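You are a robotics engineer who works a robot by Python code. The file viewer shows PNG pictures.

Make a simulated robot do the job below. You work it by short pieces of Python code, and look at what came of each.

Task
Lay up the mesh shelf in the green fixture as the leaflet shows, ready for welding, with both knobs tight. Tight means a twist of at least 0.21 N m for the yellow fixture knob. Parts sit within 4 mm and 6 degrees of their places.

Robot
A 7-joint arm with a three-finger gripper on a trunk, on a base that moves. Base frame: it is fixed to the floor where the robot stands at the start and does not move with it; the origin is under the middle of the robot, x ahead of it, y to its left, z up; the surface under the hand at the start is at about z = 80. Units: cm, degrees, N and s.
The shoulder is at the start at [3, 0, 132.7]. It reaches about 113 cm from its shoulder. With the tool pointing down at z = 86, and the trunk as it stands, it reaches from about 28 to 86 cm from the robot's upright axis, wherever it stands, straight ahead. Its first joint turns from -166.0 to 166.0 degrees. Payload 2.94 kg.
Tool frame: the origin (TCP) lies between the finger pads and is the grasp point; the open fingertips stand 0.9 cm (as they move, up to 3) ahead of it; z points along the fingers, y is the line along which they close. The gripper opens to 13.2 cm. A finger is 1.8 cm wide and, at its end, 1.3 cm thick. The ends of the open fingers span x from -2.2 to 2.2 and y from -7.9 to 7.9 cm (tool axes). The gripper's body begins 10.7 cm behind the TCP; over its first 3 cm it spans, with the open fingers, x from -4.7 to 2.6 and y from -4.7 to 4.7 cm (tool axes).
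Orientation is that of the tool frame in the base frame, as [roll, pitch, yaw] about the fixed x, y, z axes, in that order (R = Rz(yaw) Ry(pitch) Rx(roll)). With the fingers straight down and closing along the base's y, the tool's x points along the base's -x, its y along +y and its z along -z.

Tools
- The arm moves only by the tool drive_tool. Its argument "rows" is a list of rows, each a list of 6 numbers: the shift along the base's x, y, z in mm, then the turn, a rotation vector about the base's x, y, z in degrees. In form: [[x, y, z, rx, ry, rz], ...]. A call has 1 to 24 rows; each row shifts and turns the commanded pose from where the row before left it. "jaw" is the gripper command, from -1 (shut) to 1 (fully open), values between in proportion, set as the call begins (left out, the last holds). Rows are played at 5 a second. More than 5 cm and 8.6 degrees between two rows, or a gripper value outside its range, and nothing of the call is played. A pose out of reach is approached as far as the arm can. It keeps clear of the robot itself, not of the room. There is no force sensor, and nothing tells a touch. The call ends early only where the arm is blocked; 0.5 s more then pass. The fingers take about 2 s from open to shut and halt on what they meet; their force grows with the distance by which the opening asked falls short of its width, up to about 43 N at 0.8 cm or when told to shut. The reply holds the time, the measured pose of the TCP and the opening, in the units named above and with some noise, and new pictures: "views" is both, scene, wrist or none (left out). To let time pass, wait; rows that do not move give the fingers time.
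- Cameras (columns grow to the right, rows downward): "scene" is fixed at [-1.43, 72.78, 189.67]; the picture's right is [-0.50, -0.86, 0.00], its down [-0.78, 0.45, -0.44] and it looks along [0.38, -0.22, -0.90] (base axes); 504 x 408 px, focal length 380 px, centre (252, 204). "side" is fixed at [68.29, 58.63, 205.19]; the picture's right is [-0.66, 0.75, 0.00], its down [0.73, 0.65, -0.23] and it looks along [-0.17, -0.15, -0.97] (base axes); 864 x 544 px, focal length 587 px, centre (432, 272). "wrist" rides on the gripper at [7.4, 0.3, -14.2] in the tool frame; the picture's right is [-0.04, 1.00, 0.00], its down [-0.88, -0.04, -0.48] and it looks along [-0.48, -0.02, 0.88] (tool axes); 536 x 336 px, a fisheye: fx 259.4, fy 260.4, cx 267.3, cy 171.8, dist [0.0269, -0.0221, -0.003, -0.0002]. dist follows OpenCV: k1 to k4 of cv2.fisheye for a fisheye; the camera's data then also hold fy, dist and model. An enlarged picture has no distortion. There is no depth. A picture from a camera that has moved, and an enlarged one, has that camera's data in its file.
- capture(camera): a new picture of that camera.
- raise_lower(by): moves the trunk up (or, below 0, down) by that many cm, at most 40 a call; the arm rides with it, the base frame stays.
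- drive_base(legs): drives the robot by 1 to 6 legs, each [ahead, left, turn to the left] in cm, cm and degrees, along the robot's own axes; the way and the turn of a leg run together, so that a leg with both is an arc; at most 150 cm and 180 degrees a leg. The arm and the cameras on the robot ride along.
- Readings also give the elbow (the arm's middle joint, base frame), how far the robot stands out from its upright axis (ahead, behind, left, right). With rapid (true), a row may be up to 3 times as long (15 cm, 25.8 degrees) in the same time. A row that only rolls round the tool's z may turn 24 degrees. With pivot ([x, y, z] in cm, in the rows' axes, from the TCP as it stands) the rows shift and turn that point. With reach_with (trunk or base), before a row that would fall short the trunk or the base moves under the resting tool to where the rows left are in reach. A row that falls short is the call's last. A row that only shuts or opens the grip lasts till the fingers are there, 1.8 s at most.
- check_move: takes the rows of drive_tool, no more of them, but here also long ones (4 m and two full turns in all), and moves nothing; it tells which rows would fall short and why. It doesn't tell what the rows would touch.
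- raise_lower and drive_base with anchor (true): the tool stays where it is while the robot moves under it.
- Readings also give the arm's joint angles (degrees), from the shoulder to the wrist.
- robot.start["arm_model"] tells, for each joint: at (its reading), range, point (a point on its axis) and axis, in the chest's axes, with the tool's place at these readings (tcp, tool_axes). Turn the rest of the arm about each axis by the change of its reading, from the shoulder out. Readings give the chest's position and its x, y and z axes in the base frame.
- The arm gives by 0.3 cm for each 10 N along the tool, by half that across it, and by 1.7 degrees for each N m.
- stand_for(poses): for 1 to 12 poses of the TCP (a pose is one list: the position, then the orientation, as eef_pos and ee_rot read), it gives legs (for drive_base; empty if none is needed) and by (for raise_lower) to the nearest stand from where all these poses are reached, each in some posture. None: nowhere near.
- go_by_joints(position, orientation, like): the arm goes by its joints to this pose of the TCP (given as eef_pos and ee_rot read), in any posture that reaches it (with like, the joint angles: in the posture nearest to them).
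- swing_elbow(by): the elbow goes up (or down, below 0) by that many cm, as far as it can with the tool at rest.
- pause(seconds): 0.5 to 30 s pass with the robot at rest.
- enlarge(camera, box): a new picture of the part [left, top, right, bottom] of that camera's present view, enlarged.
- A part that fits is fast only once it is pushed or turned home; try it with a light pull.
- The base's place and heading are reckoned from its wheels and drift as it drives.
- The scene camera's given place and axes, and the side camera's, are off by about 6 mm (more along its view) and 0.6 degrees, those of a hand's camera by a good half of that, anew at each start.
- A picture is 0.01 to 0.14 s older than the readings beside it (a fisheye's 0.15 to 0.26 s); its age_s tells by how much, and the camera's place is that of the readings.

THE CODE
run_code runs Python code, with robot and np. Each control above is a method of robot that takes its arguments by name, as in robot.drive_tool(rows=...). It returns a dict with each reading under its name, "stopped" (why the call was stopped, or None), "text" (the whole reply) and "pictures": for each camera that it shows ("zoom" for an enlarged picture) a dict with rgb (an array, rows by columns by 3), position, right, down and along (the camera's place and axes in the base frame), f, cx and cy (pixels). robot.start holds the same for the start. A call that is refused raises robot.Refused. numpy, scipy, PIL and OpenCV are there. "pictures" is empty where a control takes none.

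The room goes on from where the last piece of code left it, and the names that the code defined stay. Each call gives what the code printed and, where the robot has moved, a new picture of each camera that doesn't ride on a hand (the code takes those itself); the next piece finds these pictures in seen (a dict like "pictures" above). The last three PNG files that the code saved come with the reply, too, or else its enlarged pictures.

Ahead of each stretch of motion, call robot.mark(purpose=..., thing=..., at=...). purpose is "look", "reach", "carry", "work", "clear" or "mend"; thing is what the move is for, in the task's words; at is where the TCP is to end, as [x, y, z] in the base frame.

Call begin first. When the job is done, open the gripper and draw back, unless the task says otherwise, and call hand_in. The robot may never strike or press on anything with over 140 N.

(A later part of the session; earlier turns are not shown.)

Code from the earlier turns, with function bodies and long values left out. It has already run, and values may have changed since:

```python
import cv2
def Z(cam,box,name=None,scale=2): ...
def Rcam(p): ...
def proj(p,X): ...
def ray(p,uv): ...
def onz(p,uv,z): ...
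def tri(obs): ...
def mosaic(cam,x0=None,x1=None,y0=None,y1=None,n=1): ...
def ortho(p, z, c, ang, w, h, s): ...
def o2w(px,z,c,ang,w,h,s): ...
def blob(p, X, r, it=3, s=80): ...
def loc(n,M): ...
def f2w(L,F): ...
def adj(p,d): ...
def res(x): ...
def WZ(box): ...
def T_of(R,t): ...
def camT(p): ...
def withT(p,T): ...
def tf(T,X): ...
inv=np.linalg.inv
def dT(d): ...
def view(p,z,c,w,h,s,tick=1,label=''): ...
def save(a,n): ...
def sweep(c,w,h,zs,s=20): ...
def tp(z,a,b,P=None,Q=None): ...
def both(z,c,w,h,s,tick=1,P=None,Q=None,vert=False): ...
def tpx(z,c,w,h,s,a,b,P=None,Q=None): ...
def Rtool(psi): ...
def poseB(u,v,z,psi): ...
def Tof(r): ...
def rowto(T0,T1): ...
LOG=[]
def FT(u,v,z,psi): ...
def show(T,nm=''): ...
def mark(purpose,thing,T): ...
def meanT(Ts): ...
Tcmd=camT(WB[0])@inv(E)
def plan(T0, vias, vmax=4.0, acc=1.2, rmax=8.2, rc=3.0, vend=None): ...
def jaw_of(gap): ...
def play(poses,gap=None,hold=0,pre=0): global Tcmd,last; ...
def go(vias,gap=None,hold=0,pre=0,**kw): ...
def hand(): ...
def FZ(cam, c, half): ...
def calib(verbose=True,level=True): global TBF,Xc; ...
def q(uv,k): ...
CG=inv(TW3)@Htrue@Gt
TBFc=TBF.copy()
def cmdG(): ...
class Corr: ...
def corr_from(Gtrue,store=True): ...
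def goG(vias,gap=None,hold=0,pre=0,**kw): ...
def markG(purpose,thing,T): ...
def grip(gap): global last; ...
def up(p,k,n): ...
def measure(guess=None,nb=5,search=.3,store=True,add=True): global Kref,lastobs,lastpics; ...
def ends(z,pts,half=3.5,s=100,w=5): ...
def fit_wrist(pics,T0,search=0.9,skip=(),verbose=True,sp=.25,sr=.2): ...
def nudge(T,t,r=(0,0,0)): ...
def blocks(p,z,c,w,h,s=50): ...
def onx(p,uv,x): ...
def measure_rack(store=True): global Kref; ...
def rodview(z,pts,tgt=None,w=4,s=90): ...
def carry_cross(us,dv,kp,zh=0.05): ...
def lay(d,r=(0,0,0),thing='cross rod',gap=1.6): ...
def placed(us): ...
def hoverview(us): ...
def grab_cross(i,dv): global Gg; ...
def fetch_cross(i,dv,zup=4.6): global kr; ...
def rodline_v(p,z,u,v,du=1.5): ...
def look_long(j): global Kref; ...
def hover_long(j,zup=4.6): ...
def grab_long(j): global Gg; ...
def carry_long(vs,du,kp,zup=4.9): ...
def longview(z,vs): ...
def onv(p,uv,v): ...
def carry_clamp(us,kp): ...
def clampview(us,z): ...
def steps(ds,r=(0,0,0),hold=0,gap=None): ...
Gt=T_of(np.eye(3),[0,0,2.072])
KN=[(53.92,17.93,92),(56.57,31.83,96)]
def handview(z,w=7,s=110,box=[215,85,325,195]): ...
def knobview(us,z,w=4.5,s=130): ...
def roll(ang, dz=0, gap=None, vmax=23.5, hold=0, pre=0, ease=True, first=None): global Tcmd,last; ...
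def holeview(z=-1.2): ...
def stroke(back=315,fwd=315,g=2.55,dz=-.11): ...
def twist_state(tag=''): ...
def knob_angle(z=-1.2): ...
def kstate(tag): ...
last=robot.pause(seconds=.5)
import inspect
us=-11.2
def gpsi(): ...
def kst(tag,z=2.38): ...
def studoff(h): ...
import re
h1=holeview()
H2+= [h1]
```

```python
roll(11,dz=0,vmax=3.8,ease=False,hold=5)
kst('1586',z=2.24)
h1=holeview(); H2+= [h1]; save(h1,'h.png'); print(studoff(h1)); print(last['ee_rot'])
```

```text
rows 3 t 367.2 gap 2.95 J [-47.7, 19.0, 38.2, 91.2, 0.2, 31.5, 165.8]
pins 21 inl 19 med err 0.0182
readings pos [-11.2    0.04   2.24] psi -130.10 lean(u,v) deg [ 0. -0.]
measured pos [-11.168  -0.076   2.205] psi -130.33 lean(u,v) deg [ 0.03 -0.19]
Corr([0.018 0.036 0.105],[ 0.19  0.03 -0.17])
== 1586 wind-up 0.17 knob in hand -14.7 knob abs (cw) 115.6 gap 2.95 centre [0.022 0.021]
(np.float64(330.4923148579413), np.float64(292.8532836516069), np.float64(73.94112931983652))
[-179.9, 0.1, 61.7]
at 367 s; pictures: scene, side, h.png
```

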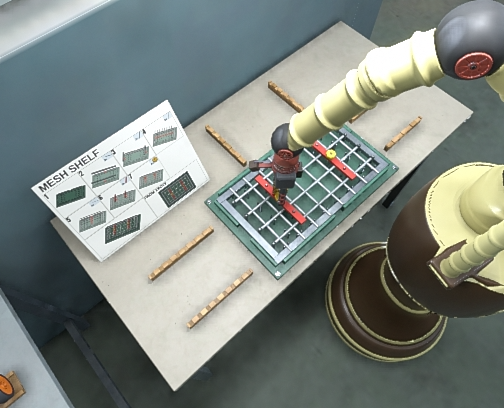

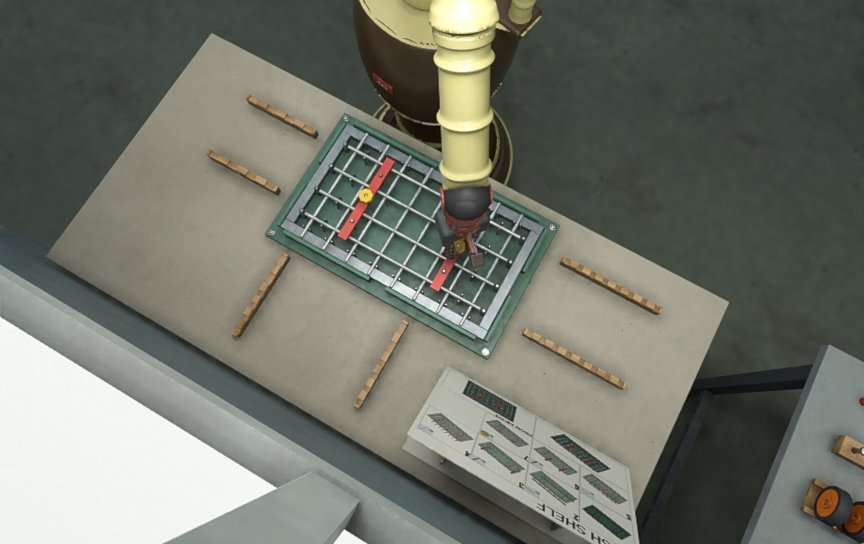

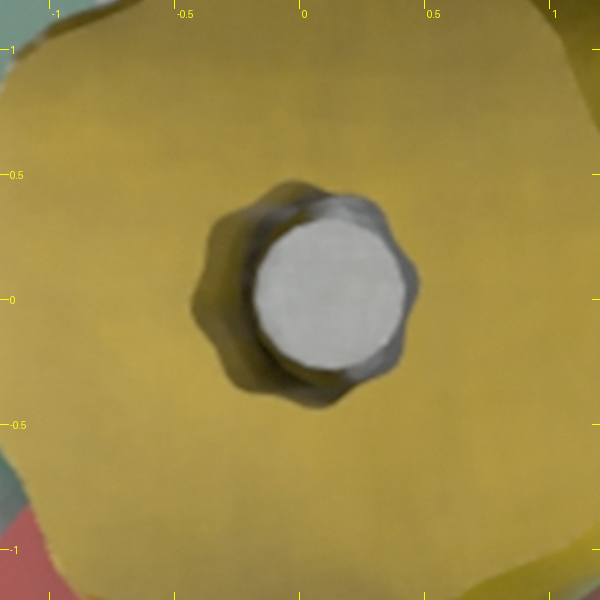

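```python
markG('work','check that the second yellow knob is tight',cmdG())
grip(3.9); 
r=robot.capture(camera='wrist')
kst('released',z=2.3)
roll(-14.9,vmax=8,ease=False)
grip(0)
kst('regripped',z=2.3)
```

```text
grip t 368.4 gap 3.89 None
pins 21 inl 17 med err 0.0112
readings pos [-11.2    0.04   2.3 ] psi -130.10 lean(u,v) deg [ 0. -0.]
measured pos [-11.077   0.051   2.409] psi -130.50 lean(u,v) deg [ 0.08 -0.31]
Corr([-0.073 -0.091 -0.099],[0.31 0.08 0.  ])
== released wind-up -0.00 knob in hand -14.9 knob abs (cw) 115.6 gap 3.89 centre [ 0.101 -0.133]
rows 2 t 369.2 gap 3.89 J [-47.6, 19.0, 38.1, 91.0, 0.3, 31.7, 150.6]
grip t 370.4 gap 2.86 None
pins 23 inl 21 med err 0.0108
readings pos [-11.2    0.04   2.3 ] psi -115.20 lean(u,v) deg [ 0. -0.]
measured pos [-11.104  -0.004   2.362] psi -115.37 lean(u,v) deg [ 0.02 -0.36]
Corr([-0.046 -0.036 -0.052],[ 0.36  0.02 -0.23])
== regripped wind-up 0.23 knob in hand 0.1 knob abs (cw) 115.5 gap 2.86 centre [ 0.111 -0.057]
at 370 s; pictures: scene, side, 1202_zoom.png, 1203_zoom.png, 1204_zoom.png
```

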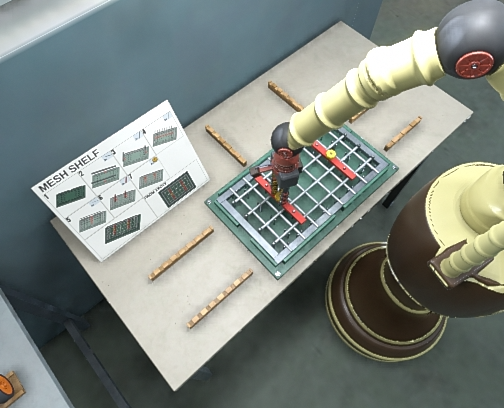

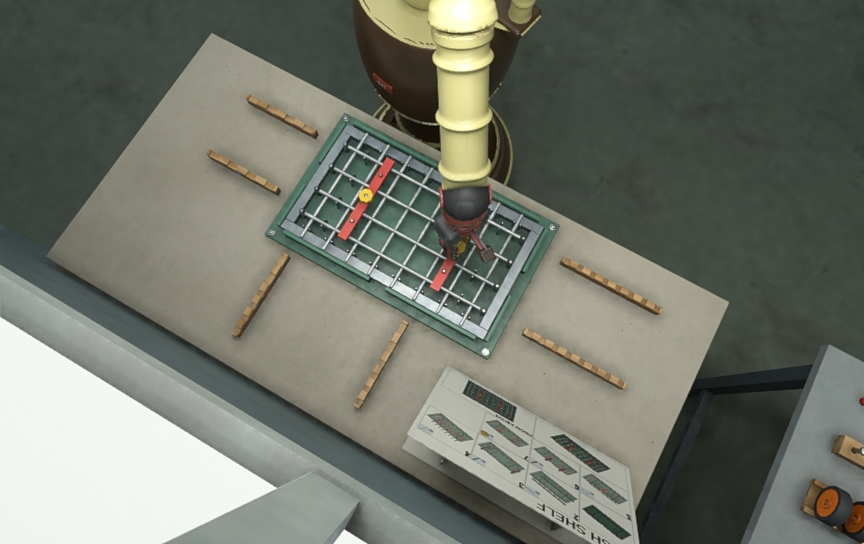

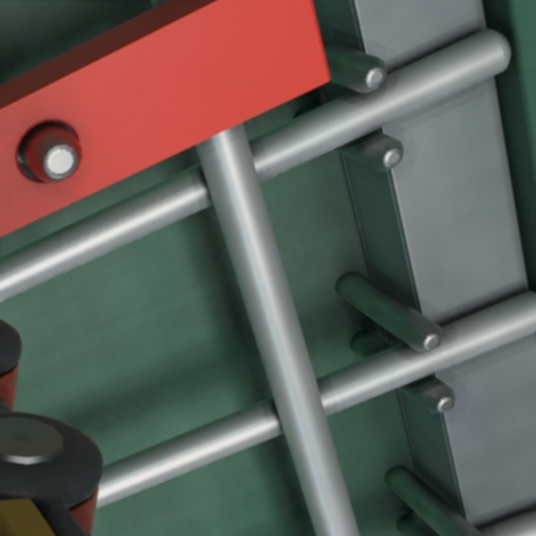

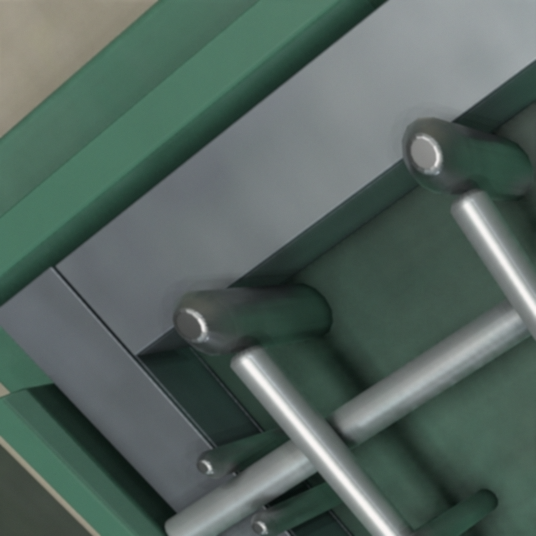

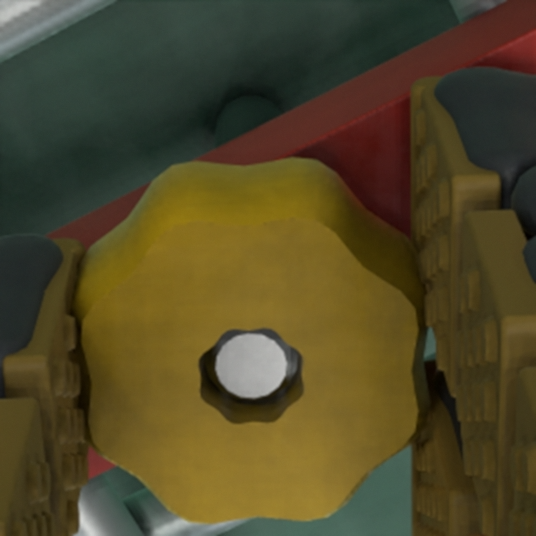

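```python
roll(12,dz=0,vmax=3.1,ease=False,hold=4)
kst('full grip +12',z=2.35)
h1=holeview(); H2+= [h1]; save(h1,'h.png'); print(last['ee_rot'])
```

```text
rows 4 t 372.1 gap 2.88 J [-47.6, 19.0, 38.1, 91.1, 0.4, 31.6, 161.7]
pins 22 inl 17 med err 0.0149
readings pos [-11.2    0.04   2.35] psi -127.20 lean(u,v) deg [ 0. -0.]
measured pos [-11.137  -0.077   2.354] psi -126.50 lean(u,v) deg [-0.01 -0.29]
Corr([-0.013  0.037 -0.044],[ 0.29 -0.01 -1.1 ])
== full grip +12 wind-up 1.10 knob in hand -10.2 knob abs (cw) 116.3 gap 2.88 centre [0.116 0.007]
[-179.8, 0.1, 65.5]
at 372 s; pictures: scene, side, h.png
```

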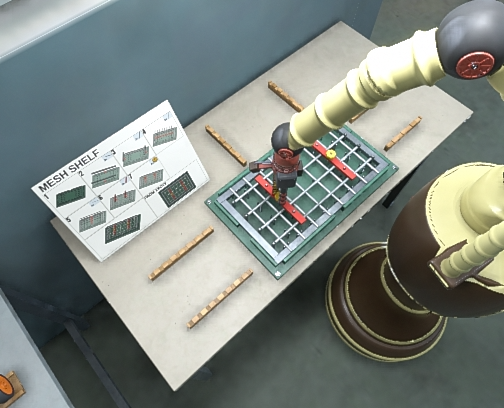

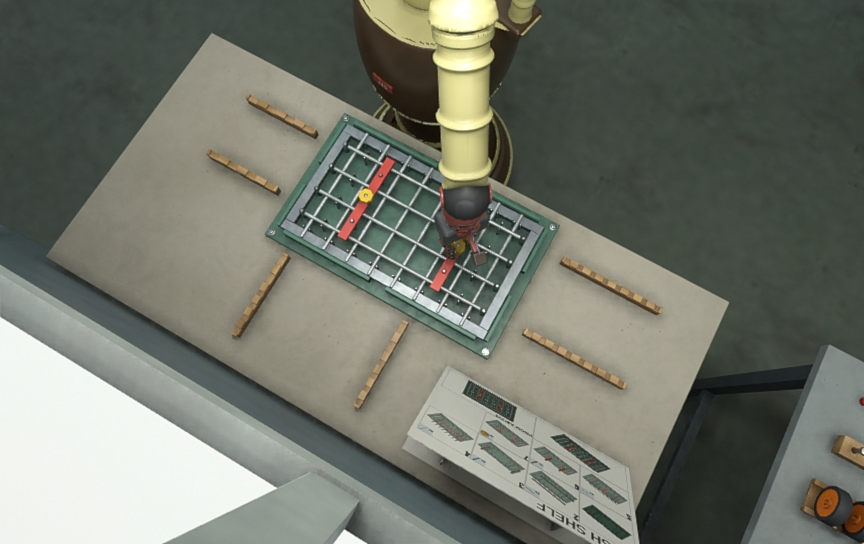

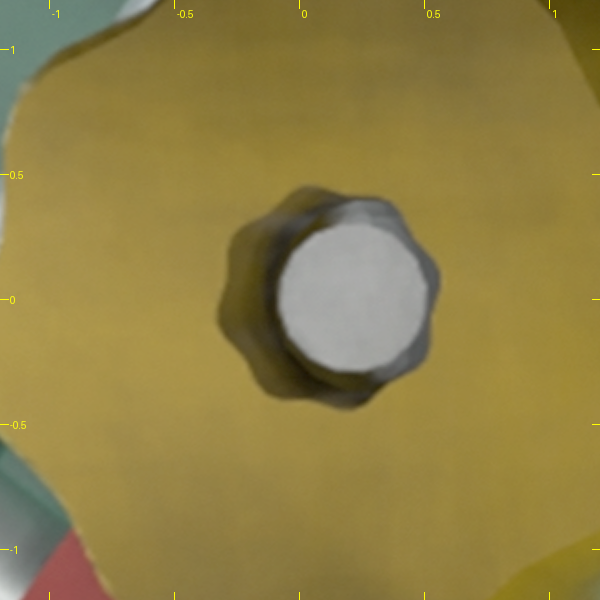

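```python
kst('settled',z=2.35)
markG('clear','let go of the second yellow knob',cmdG())
grip(4.2)
r=robot.capture(camera='wrist')
kst('released',z=2.38)
kst('released',z=2.38)
save(knobview(us,3.5),'kv.png')
```

```text
pins 22 inl 17 med err 0.0147
readings pos [-11.2    0.04   2.35] psi -127.20 lean(u,v) deg [ 0. -0.]
measured pos [-11.136  -0.077   2.354] psi -126.50 lean(u,v) deg [-0.01 -0.29]
Corr([-0.014  0.037 -0.044],[ 0.29 -0.01 -1.1 ])
== settled wind-up 1.10 knob in hand -10.2 knob abs (cw) 116.3 gap 2.88 centre [0.116 0.007]
grip t 373.1 gap 4.31 None
pins 21 inl 17 med err 0.017
readings pos [-11.2    0.04   2.38] psi -127.20 lean(u,v) deg [ 0. -0.]
measured pos [-11.122   0.211   2.361] psi -127.49 lean(u,v) deg [-0.   -0.33]
Corr([-0.028 -0.251 -0.051],[ 0.33 -0.   -0.11])
== released wind-up 0.11 knob in hand -11.0 knob abs (cw) 116.5 gap 4.31 centre [-0.042 -0.236]
pins 21 inl 17 med err 0.0179
readings pos [-11.2    0.04   2.38] psi -127.20 lean(u,v) deg [ 0. -0.]
measured pos [-11.121   0.211   2.36 ] psi -127.49 lean(u,v) deg [ 0.   -0.33]
Corr([-0.029 -0.251 -0.05 ],[ 0.33  0.   -0.11])
== released wind-up 0.11 knob in hand -10.9 knob abs (cw) 116.5 gap 4.31 centre [-0.042 -0.236]
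at 373 s; pictures: scene, side, kv.png
```

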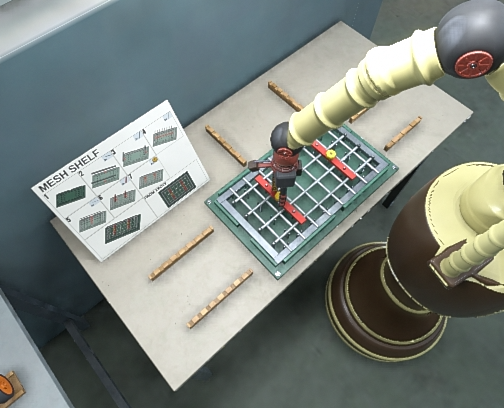

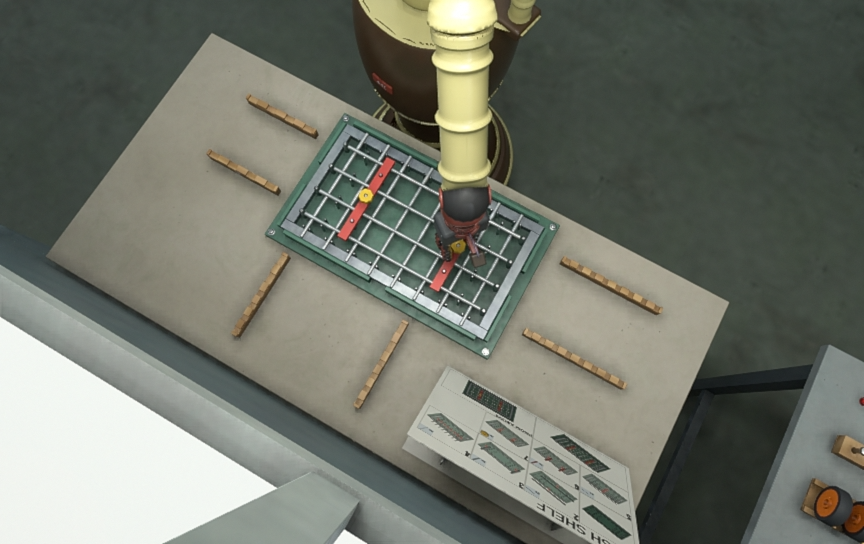

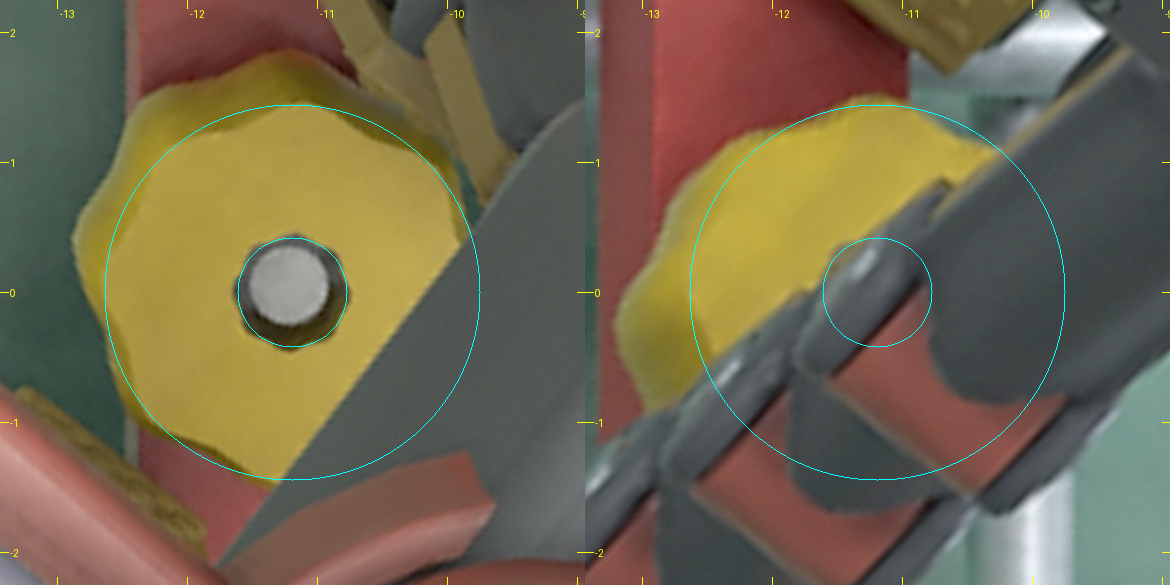

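```python
import os,glob
print(os.getcwd()); fs=sorted(glob.glob('*')); print(len(fs)); print(fs[:20],fs[-40:])
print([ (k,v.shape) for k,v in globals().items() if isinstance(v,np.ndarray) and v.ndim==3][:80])
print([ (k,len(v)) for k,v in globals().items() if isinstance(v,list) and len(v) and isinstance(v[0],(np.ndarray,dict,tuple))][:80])
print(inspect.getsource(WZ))
r=robot.enlarge(camera='wrist',box=[248,118,292,162]); print(r['text'])
```

```text
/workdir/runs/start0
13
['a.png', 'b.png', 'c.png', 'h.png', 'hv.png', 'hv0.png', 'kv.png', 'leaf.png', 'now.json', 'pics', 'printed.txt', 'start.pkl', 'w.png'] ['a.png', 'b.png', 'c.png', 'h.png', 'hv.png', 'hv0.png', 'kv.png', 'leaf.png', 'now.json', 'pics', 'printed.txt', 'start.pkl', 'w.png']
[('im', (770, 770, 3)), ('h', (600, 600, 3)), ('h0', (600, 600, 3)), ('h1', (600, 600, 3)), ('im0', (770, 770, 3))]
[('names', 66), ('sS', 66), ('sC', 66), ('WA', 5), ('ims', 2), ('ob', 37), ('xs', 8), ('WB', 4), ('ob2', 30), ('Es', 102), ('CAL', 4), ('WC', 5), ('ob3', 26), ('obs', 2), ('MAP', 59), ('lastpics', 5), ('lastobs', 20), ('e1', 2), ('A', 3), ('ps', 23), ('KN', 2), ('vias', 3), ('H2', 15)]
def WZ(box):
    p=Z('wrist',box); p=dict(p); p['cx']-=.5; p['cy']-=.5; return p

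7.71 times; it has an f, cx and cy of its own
at 373 s; pictures: 1242_zoom.png
```

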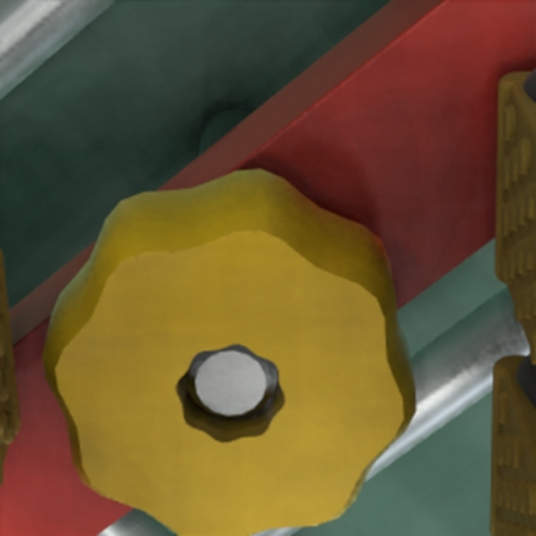

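```python
fs=sorted(glob.glob('pics/*zoom.png'),key=lambda f:int(os.path.basename(f).split('_')[0]))
from PIL import Image
sel=[]
for f in fs[-330:]:
    a=np.array(Image.open(f).convert('RGB'))
    if a.shape[:2]==(536,536):
        c=a[250:300,150:350].reshape(-1,3).mean(0); s_=a[370:390,245:260].reshape(-1,3).mean(0)
        if c[0]>1.8*c[2] and c[1]>1.5*c[2] and s_[2]>.8*s_[0]: sel.append(f)
print(len(sel),[os.path.basename(f).split('_')[0] for f in sel])
tiles=[]
for f in sel:
    a=np.array(Image.open(f).convert('RGB').resize((160,160))).copy(); cv2.putText(a,os.path.basename(f).split('_')[0],(2,14),cv2.FONT_HERSHEY_SIMPLEX,.5,(255,255,255),1); tiles.append(a)
while len(tiles)%9: tiles.append(np.zeros_like(tiles[0]))
save(np.vstack([np.hstack(tiles[i:i+9]) for i in range(0,len(tiles),9)]),'a.png')
print(Image.open(sel[-1]).info)
```

```text
54 ['847', '868', '878', '888', '902', '915', '925', '935', '937', '947', '955', '957', '965', '967', '975', '976', '995', '1003', '1011', '1012', '1019', '1023', '1063', '1064', '1073', '1080', '1087', '1094', '1099', '1101', '1108', '1113', '1114', '1122', '1123', '1131', '1138', '1146', '1147', '1157', '1158', '1166', '1174', '1175', '1184', '1185', '1195', '1204', '1213', '1214', '1222', '1231', '1238', '1242']
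{}
at 373 s; pictures: a.png
```

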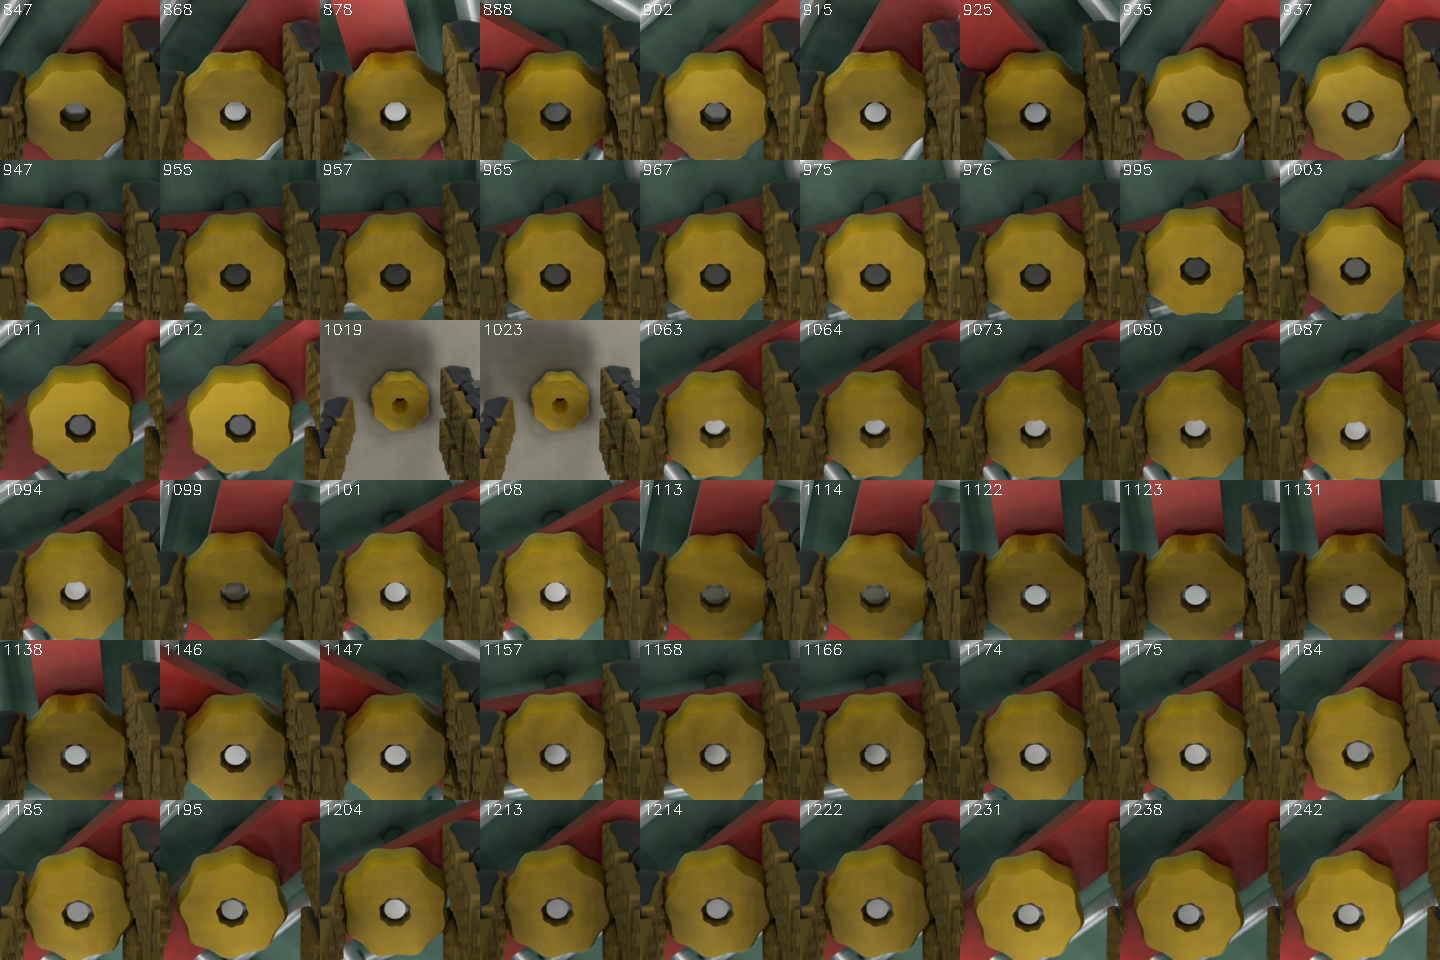

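```python
pz=withT(WZ([248,118,292,162]),inv(CG))
def ana(n,z=-1.2):
    p=dict(pz); p['rgb']=np.array(Image.open(f'pics/{n}_zoom.png').convert('RGB')); s=250
    im=ortho(p,z,(0,0),0,2.4,2.4,s).astype(np.float32)
    yl=cv2.GaussianBlur(im[...,0]+im[...,1]-2*im[...,2],(0,0),1.5)
    c=np.array([299.5,305.]); th=np.radians(np.arange(0,360,2)); rr=np.arange(.33,.56,.002)*s
    for it in range(5):
        X=(c[0]+np.cos(th)[:,None]*rr).astype(np.float32); Y=(c[1]-np.sin(th)[:,None]*rr).astype(np.float32)
        P=cv2.remap(yl,X,Y,cv2.INTER_LINEAR); g=np.gradient(P,axis=1); R=rr[g.argmax(1)]
        A=np.c_[np.ones_like(th),np.cos(th),np.sin(th),np.cos(8*th),np.sin(8*th)]; w=np.ones_like(th)
        for j in range(6):
            x=np.linalg.lstsq(A*w[:,None],R*w,rcond=None)[0]; w=1/np.sqrt(1+((R-A@x)/1.5)**2)
        c=c+[x[1],-x[2]]
    lob=(np.degrees(np.arctan2(x[4],x[3]))/8)%45-22.5; Rh=x[0]
    b=cv2.GaussianBlur(im[...,2],(0,0),1.5); c2=c+[25,0]; rr=np.arange(58,88,.25)
    for it in range(5):
        X=(c2[0]+np.cos(th)[:,None]*rr).astype(np.float32); Y=(c2[1]-np.sin(th)[:,None]*rr).astype(np.float32)
        P=cv2.remap(b,X,Y,cv2.INTER_LINEAR); g=-np.gradient(P,axis=1); R=rr[g.argmax(1)]
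        A=np.c_[np.ones_like(th),np.cos(th),np.sin(th)]; w0=np.clip(g.max(1)/np.median(g.max(1)),0,1); w=w0.copy()
        for j in range(6):
            y=np.linalg.lstsq(A*w[:,None],R*w,rcond=None)[0]; w=w0/np.sqrt(1+((R-A@y)/1.)**2)
        c2=c2+[y[1],-y[2]]
    cam=p['position']; hx=(c[0]-299.5)/s; tanx=(cam[0]-hx)/(z-cam[2]); dep=(c2[0]-c[0])/s/tanx
    print(n,'lag %.1f'%lob,'hole',np.round((c-299.5)/s,3),'Rh %.1f Rs %.1f'%(Rh,y[0]),'off %.2f %.2f'%tuple(c2-c),'depth %.4f'%dep,' deg %.0f'%(dep/.125*360))
    return im
for n in [868,878,888,902,915,925,935,937,947,955,957,965,967,975,976,995,1003,1011,1012,None,1101,1108,1122,1146,1147,1157,1158,1174,1175,1184,1195,1204,1213,1214,1231,1238]:
    if n is None: print('--- knob 2')
    else: ana(n)
```

```text
868 lag -0.1 hole [-0.019  0.051] Rh 110.4 Rs 73.7 off 43.13 -1.03 depth 0.3644  deg 1049
878 lag -0.2 hole [-0.023  0.049] Rh 110.5 Rs 73.9 off 41.27 -0.77 depth 0.3485  deg 1004
888 lag -0.4 hole [-0.028  0.048] Rh 110.3 Rs 73.6 off 39.85 -0.99 depth 0.3363  deg 968
902 lag -0.5 hole [-0.031  0.048] Rh 110.2 Rs 73.9 off 37.06 -1.01 depth 0.3127  deg 901
915 lag 0.3 hole [-0.02   0.049] Rh 110.0 Rs 74.2 off 33.04 -0.60 depth 0.2791  deg 804
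925 lag 0.0 hole [-0.022  0.051] Rh 110.0 Rs 74.2 off 29.71 -0.80 depth 0.2509  deg 723
935 lag -14.7 hole [ 0.01  -0.024] Rh 110.2 Rs 74.3 off 26.64 -0.31 depth 0.2260  deg 651
937 lag -14.8 hole [ 0.011 -0.024] Rh 110.1 Rs 74.3 off 26.59 -0.35 depth 0.2256  deg 650
947 lag -0.2 hole [-0.062  0.053] Rh 109.7 Rs 73.8 off 26.30 -0.85 depth 0.2209  deg 636
955 lag -0.4 hole [-0.063  0.053] Rh 109.8 Rs 73.9 off 26.36 -1.08 depth 0.2214  deg 638
957 lag -0.4 hole [-0.063  0.052] Rh 109.7 Rs 74.0 off 26.39 -1.06 depth 0.2216  deg 638
965 lag -0.3 hole [-0.064  0.052] Rh 109.7 Rs 73.9 off 25.79 -0.68 depth 0.2166  deg 624
967 lag -0.5 hole [-0.063  0.052] Rh 109.7 Rs 74.0 off 25.78 -0.68 depth 0.2165  deg 624
975 lag -0.4 hole [-0.064  0.052] Rh 109.7 Rs 73.9 off 25.88 -0.68 depth 0.2174  deg 626
976 lag -0.4 hole [-0.064  0.052] Rh 109.7 Rs 73.9 off 25.87 -0.69 depth 0.2172  deg 626
995 lag -0.7 hole [0.141 0.047] Rh 107.1 Rs 72.2 off 24.72 -0.61 depth 0.2137  deg 615
1003 lag -1.1 hole [0.137 0.045] Rh 107.2 Rs 72.4 off 24.38 -0.52 depth 0.2106  deg 607
1011 lag -18.6 hole [0.005 0.002] Rh 115.0 Rs 71.5 off 25.20 -0.32 depth 0.2137  deg 615
1012 lag -17.8 hole [-0.035  0.019] Rh 116.3 Rs 74.7 off 39.48 -3.46 depth 0.3329  deg 959
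--- knob 2
1101 lag -0.3 hole [-0.024  0.052] Rh 109.6 Rs 73.4 off 35.50 -0.90 depth 0.2998  deg 863
1108 lag -0.4 hole [-0.024  0.052] Rh 109.6 Rs 73.4 off 35.44 -0.92 depth 0.2993  deg 862
1122 lag 0.2 hole [-0.089  0.05 ] Rh 110.1 Rs 74.1 off 28.72 -1.00 depth 0.2403  deg 692
1146 lag -0.0 hole [-0.085  0.052] Rh 110.1 Rs 74.3 off 26.72 -0.42 depth 0.2237  deg 644
1147 lag 0.1 hole [-0.084  0.052] Rh 110.1 Rs 74.3 off 26.51 -0.53 depth 0.2220  deg 639
1157 lag -1.2 hole [-0.056  0.055] Rh 110.3 Rs 74.4 off 24.88 -0.63 depth 0.2092  deg 602
1158 lag -1.4 hole [-0.056  0.055] Rh 110.3 Rs 74.3 off 24.74 -0.64 depth 0.2079  deg 599
1174 lag -3.8 hole [-0.045  0.05 ] Rh 110.2 Rs 74.4 off 24.40 -0.38 depth 0.2055  deg 592
1175 lag -3.7 hole [-0.045  0.049] Rh 110.3 Rs 74.4 off 24.57 -0.29 depth 0.2068  deg 596
1184 lag -14.8 hole [ 0.022 -0.021] Rh 110.2 Rs 74.4 off 24.57 -0.39 depth 0.2088  deg 601
1195 lag -14.9 hole [0.101 0.132] Rh 108.6 Rs 73.4 off 23.90 -0.95 depth 0.2054  deg 592
1204 lag -0.0 hole [0.11  0.057] Rh 109.0 Rs 73.6 off 23.88 -0.74 depth 0.2055  deg 592
1213 lag -10.0 hole [ 0.116 -0.008] Rh 109.1 Rs 73.7 off 23.75 -0.38 depth 0.2045  deg 589
1214 lag -10.2 hole [ 0.116 -0.007] Rh 109.2 Rs 73.6 off 23.73 -0.44 depth 0.2044  deg 589
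1231 lag -11.0 hole [-0.041  0.236] Rh 109.0 Rs 73.7 off 24.45 -1.37 depth 0.2059  deg 593
1238 lag -10.8 hole [-0.042  0.236] Rh 109.1 Rs 73.7 off 24.40 -1.39 depth 0.2056  deg 592
at 373 s; pictures: 1243_zoom.png
```

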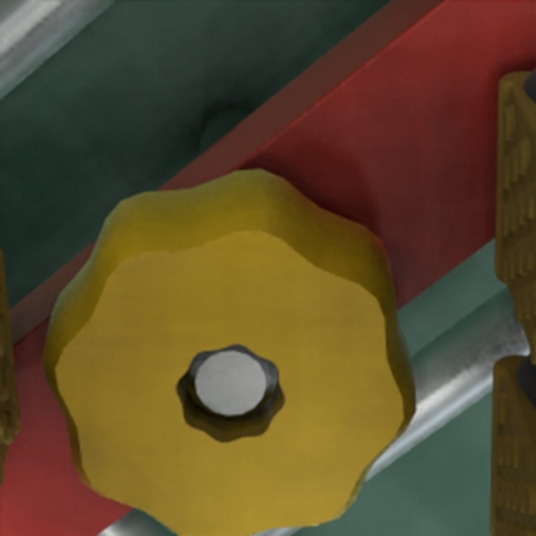

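```python
def flats(us_):
    p=FZ('side',[us_,0,3.52],3); s=130; im=view(p,3.52,(us_,0),4.5,4.5,s,1).astype(np.float32); n=im.shape[0]/2-.5
    yl=cv2.GaussianBlur(im[...,0]+im[...,1]-2*im[...,2],(0,0),1.5)
    c=np.array([n,n]); th=np.radians(np.arange(0,360,2)); rr=np.arange(.33,.56,.002)*s
    for it in range(4):
        X=(c[0]+np.cos(th)[:,None]*rr).astype(np.float32); Y=(c[1]-np.sin(th)[:,None]*rr).astype(np.float32)
        P=cv2.remap(yl,X,Y,cv2.INTER_LINEAR); g=np.gradient(P,axis=1); R=rr[g.argmax(1)]
        A=np.c_[np.ones_like(th),np.cos(th),np.sin(th),np.cos(8*th),np.sin(8*th)]; w=np.ones_like(th)
        for j in range(6):
            x=np.linalg.lstsq(A*w[:,None],R*w,rcond=None)[0]; w=1/np.sqrt(1+((R-A@x)/1.)**2)
        c=c+[x[1],-x[2]]
    lob=np.degrees(np.arctan2(x[4],x[3]))/8
    print(us_,'lobe dir',round(lob%45,1),'flat psi',round((lob+22.5)%45-135,1),'centre',np.round((c-n)/s*[1,-1],3)); return im.astype(np.uint8)
save(np.hstack([flats(-11.2),flats(11.2)]),'a.png')
print(np.round(cmdG(),3)); print(KN if len(str(KN))<1500 else type(KN[0]))
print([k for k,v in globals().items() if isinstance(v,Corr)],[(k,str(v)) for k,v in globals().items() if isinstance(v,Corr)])
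for t in LOG[-36:]:
    print(re.search(r'time: ([\d.]+)',t).group(1),re.search(r'eef_pos: (\[.*?\])',t).group(1),re.search(r'ee_rot: (\[.*?\])',t).group(1),re.search(r'finger_gap: ([\d.]+)',t).group(1))
print(np.round(Tcmd[:3,3],2))
```

```text
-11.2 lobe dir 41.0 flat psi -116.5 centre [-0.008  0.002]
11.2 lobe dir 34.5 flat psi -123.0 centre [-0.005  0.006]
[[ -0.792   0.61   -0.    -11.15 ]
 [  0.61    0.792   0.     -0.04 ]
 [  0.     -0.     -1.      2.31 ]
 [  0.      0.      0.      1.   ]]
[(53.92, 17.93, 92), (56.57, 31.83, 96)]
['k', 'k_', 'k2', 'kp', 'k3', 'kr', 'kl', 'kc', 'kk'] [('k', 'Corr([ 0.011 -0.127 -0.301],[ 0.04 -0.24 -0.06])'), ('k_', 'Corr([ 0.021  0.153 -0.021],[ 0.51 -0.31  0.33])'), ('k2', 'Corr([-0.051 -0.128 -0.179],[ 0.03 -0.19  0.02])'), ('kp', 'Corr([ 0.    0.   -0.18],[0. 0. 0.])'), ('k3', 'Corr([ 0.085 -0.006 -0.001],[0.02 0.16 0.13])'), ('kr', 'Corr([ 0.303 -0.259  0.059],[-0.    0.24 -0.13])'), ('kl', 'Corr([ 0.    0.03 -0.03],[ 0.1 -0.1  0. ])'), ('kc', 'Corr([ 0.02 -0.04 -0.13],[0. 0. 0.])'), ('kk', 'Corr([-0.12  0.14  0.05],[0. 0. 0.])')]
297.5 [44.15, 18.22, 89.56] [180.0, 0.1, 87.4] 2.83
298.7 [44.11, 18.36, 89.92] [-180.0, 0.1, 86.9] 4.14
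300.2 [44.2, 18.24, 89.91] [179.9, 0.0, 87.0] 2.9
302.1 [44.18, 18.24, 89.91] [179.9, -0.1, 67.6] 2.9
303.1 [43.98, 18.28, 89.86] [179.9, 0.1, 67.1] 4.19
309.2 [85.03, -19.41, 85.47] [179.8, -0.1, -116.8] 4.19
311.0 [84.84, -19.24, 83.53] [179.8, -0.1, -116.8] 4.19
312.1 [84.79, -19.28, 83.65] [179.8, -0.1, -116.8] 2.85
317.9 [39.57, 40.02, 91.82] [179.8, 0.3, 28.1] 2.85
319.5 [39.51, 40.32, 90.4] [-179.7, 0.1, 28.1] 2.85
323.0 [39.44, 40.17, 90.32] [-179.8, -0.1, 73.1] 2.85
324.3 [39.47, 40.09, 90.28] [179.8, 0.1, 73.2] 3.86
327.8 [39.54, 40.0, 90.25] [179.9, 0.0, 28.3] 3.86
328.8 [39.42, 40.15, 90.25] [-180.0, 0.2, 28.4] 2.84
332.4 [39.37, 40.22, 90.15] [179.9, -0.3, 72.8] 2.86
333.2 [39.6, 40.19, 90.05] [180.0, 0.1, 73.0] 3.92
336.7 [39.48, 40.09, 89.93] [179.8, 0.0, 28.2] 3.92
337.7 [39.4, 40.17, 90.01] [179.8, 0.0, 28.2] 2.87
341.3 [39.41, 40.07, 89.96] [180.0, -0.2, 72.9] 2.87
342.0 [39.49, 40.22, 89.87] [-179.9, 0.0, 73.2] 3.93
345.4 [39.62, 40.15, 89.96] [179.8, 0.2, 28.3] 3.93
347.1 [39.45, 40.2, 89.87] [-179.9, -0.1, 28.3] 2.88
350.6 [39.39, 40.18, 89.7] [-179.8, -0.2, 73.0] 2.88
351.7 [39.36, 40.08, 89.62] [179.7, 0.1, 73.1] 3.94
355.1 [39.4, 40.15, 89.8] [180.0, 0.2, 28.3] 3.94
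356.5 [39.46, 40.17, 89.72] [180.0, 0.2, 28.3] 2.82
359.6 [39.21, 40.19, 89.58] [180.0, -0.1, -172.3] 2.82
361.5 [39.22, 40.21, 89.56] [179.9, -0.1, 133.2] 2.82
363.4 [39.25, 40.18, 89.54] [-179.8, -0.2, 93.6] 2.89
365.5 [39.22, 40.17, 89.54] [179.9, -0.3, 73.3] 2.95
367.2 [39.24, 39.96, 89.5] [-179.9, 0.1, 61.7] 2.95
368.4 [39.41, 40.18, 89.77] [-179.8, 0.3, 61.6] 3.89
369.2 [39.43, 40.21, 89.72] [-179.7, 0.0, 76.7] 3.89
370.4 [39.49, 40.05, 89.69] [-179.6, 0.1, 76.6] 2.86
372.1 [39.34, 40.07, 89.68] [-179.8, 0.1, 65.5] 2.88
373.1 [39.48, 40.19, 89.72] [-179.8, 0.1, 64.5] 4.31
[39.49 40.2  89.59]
at 373 s; pictures: a.png
```

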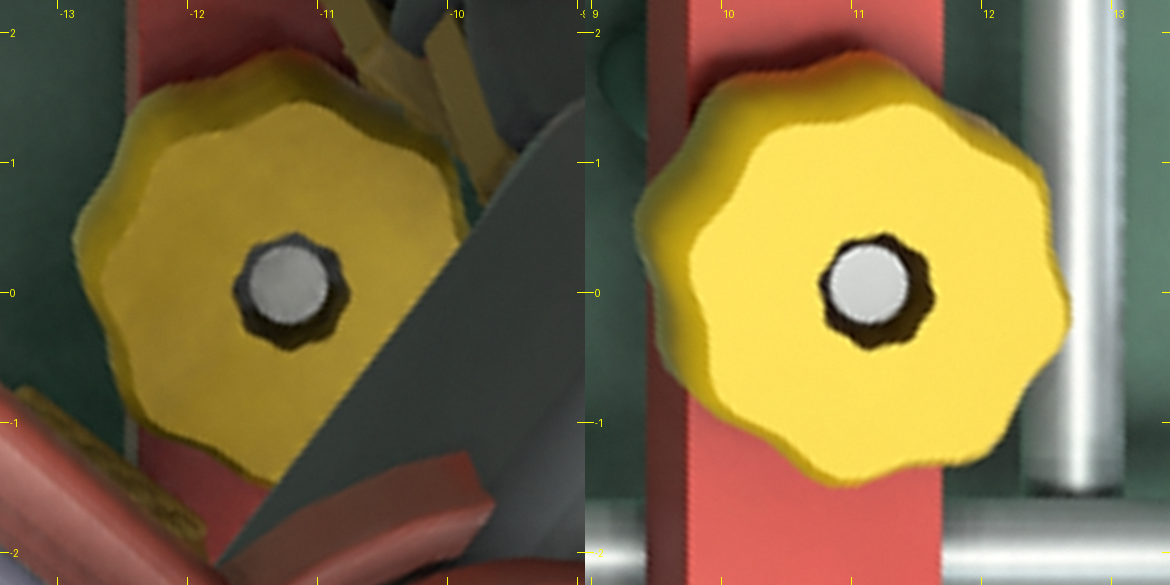

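```python
us=11.2
T=FT(us,0,2.35,psi=-123.2); B=TBFc@T@inv(Gt); print(np.round(B[:3,3],2))
d=TBFc[:3,:3].T@(np.array([44.17,18.25,B[2,3]])-B[:3,3]); print(d)
T=nudge(T,[d[0],d[1],0]); G0=cmdG()
markG('reach','first yellow knob, to even up its tightness',T)
r=goG([nudge(G0,[0,0,4.0]),nudge(T,[0,0,4.0]),T],vmax=3.5,acc=1.3,vend=.6,rc=[2.0,1.8],hold=1)
robot.capture(camera='wrist')
kst('at knob 1',z=2.4)
im,p=handview(-1.2); save(im,'hv.png')
```

```text
[44.21 18.36 89.62]
[ 0.095 -0.06   0.   ]
rows 13 t 376.2 gap 4.31 J [-23.7, 8.7, 42.8, 103.9, 0.3, 24.5, 134.5]
pins 20 inl 17 med err 0.0107
readings pos [11.2   0.04  2.4 ] psi -122.80 lean(u,v) deg [ 0. -0.]
measured pos [11.32  -0.008  2.538] psi -123.22 lean(u,v) deg [-0.11 -0.13]
Corr([-0.025 -0.052 -0.188],[ 0.13 -0.11  0.02])
== at knob 1 wind-up -0.02 knob in hand 0.1 knob abs (cw) 123.3 gap 4.31 centre [ 0.205 -0.06 ]
at 376 s; pictures: scene, side, hv.png
```

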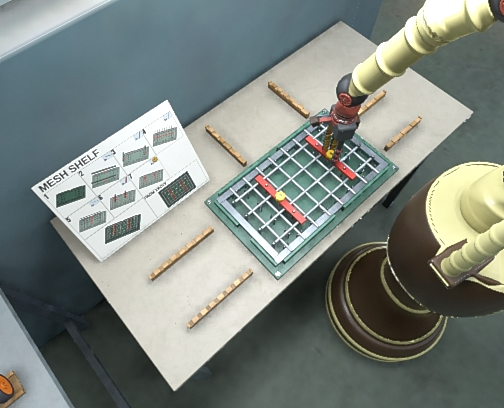

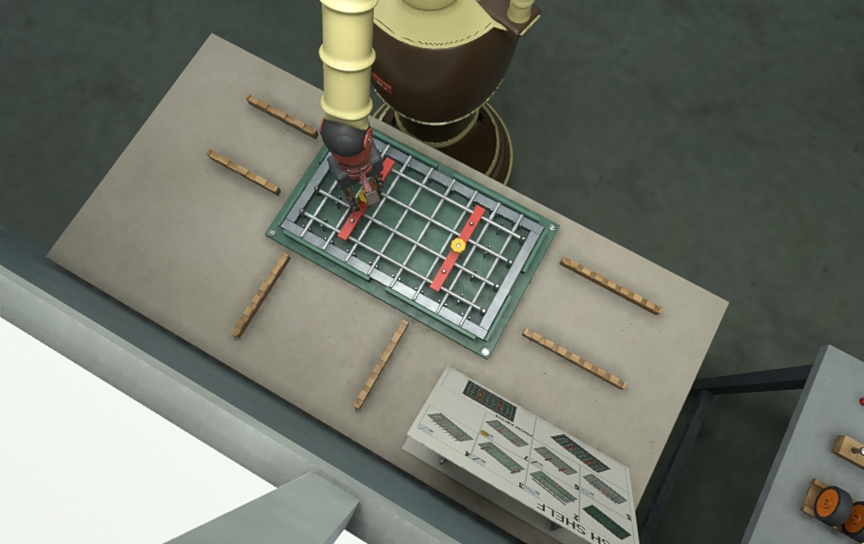

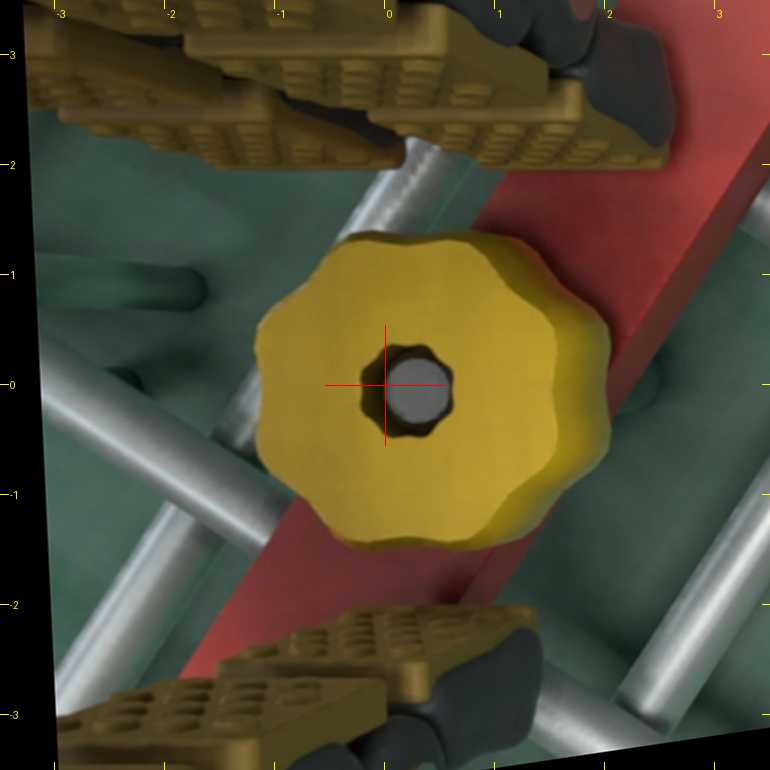

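```python
markG('work','tighten the first yellow knob',nudge(cmdG(),[-.1,.03,-.12]))
steps([[-.1,.03,-.12]],gap=0,hold=5)
kst('gripped',z=2.4)
roll(20,dz=0,vmax=4.1,ease=False,hold=4)
kst('+20',z=2.4)
```

```text
t 377.5 gap 2.83
pins 21 inl 18 med err 0.0108
readings pos [11.2   0.04  2.4 ] psi -122.80 lean(u,v) deg [ 0. -0.]
measured pos [11.19   0.07   2.361] psi -123.21 lean(u,v) deg [-0.03 -0.21]
Corr([ 0.004 -0.1   -0.131],[ 0.21 -0.03  0.01])
== gripped wind-up -0.01 knob in hand 0.2 knob abs (cw) 123.4 gap 2.83 centre [-0.03  -0.056]
rows 5 t 379.4 gap 2.83 J [-23.7, 9.0, 42.8, 103.7, 0.6, 24.4, 153.2]
pins 18 inl 15 med err 0.0089
readings pos [11.2   0.04  2.4 ] psi -142.80 lean(u,v) deg [ 0. -0.]
measured pos [11.213  0.072  2.357] psi -142.07 lean(u,v) deg [-0.13 -0.23]
Corr([-0.018 -0.102 -0.127],[ 0.23 -0.14 -1.13])
== +20 wind-up 1.13 knob in hand -0.1 knob abs (cw) 142.0 gap 2.83 centre [-0.022 -0.058]
at 379 s; pictures: scene, side, 1270_zoom.png, 1271_zoom.png, 1272_zoom.png
```

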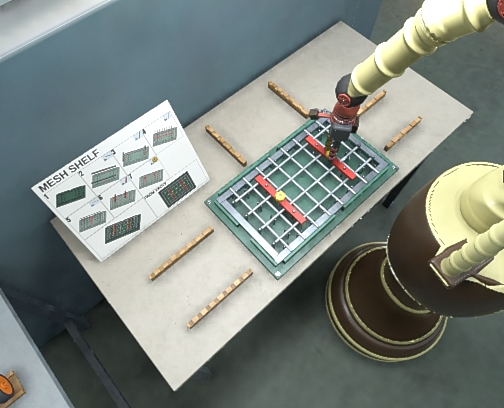

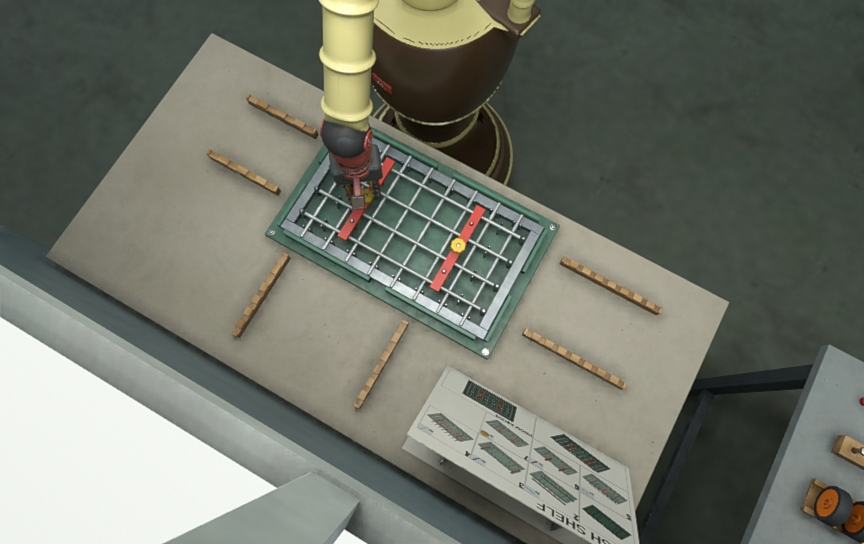

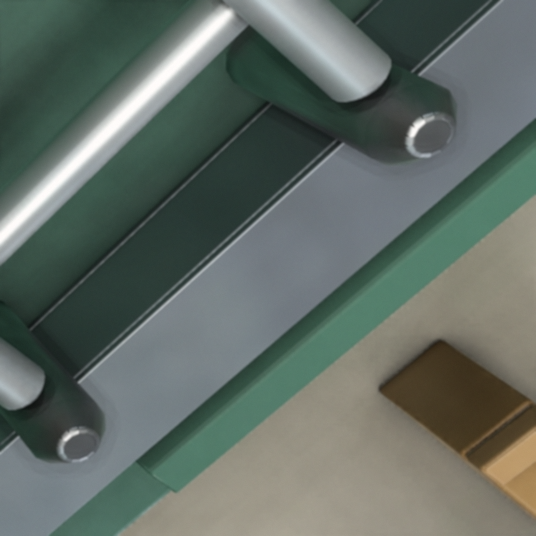

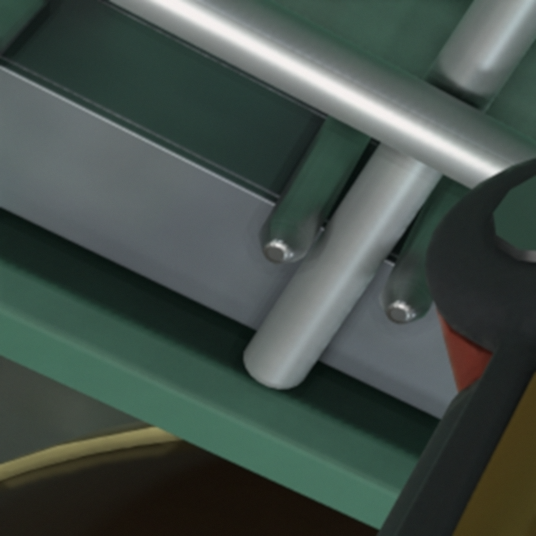

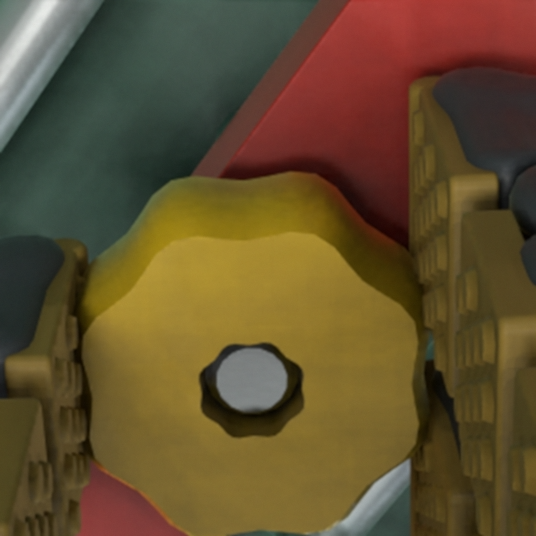

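```python
roll(12,dz=0,vmax=3.1,ease=False,hold=4)
kst('+32',z=2.4); print(last['ee_rot'],last['eef_pos'])
```

```text
rows 4 t 381.1 gap 2.86 J [-23.6, 8.9, 42.8, 103.8, 0.7, 24.2, 165.2]
pins 10 inl 8 med err 0.0112
readings pos [11.2   0.04  2.4 ] psi -154.80 lean(u,v) deg [ 0. -0.]
measured pos [11.217  0.052  2.255] psi -154.35 lean(u,v) deg [0.06 0.14]
Corr([-0.022 -0.082 -0.025],[-0.14  0.06 -0.85])
== +32 wind-up 0.85 knob in hand -0.8 knob abs (cw) 153.6 gap 2.86 centre [-0.007 -0.058]
[-179.8, 0.0, 37.8] [44.08, 18.39, 89.73]
at 381 s; pictures: scene, side, 1279_zoom.png, 1280_zoom.png, 1281_zoom.png
```

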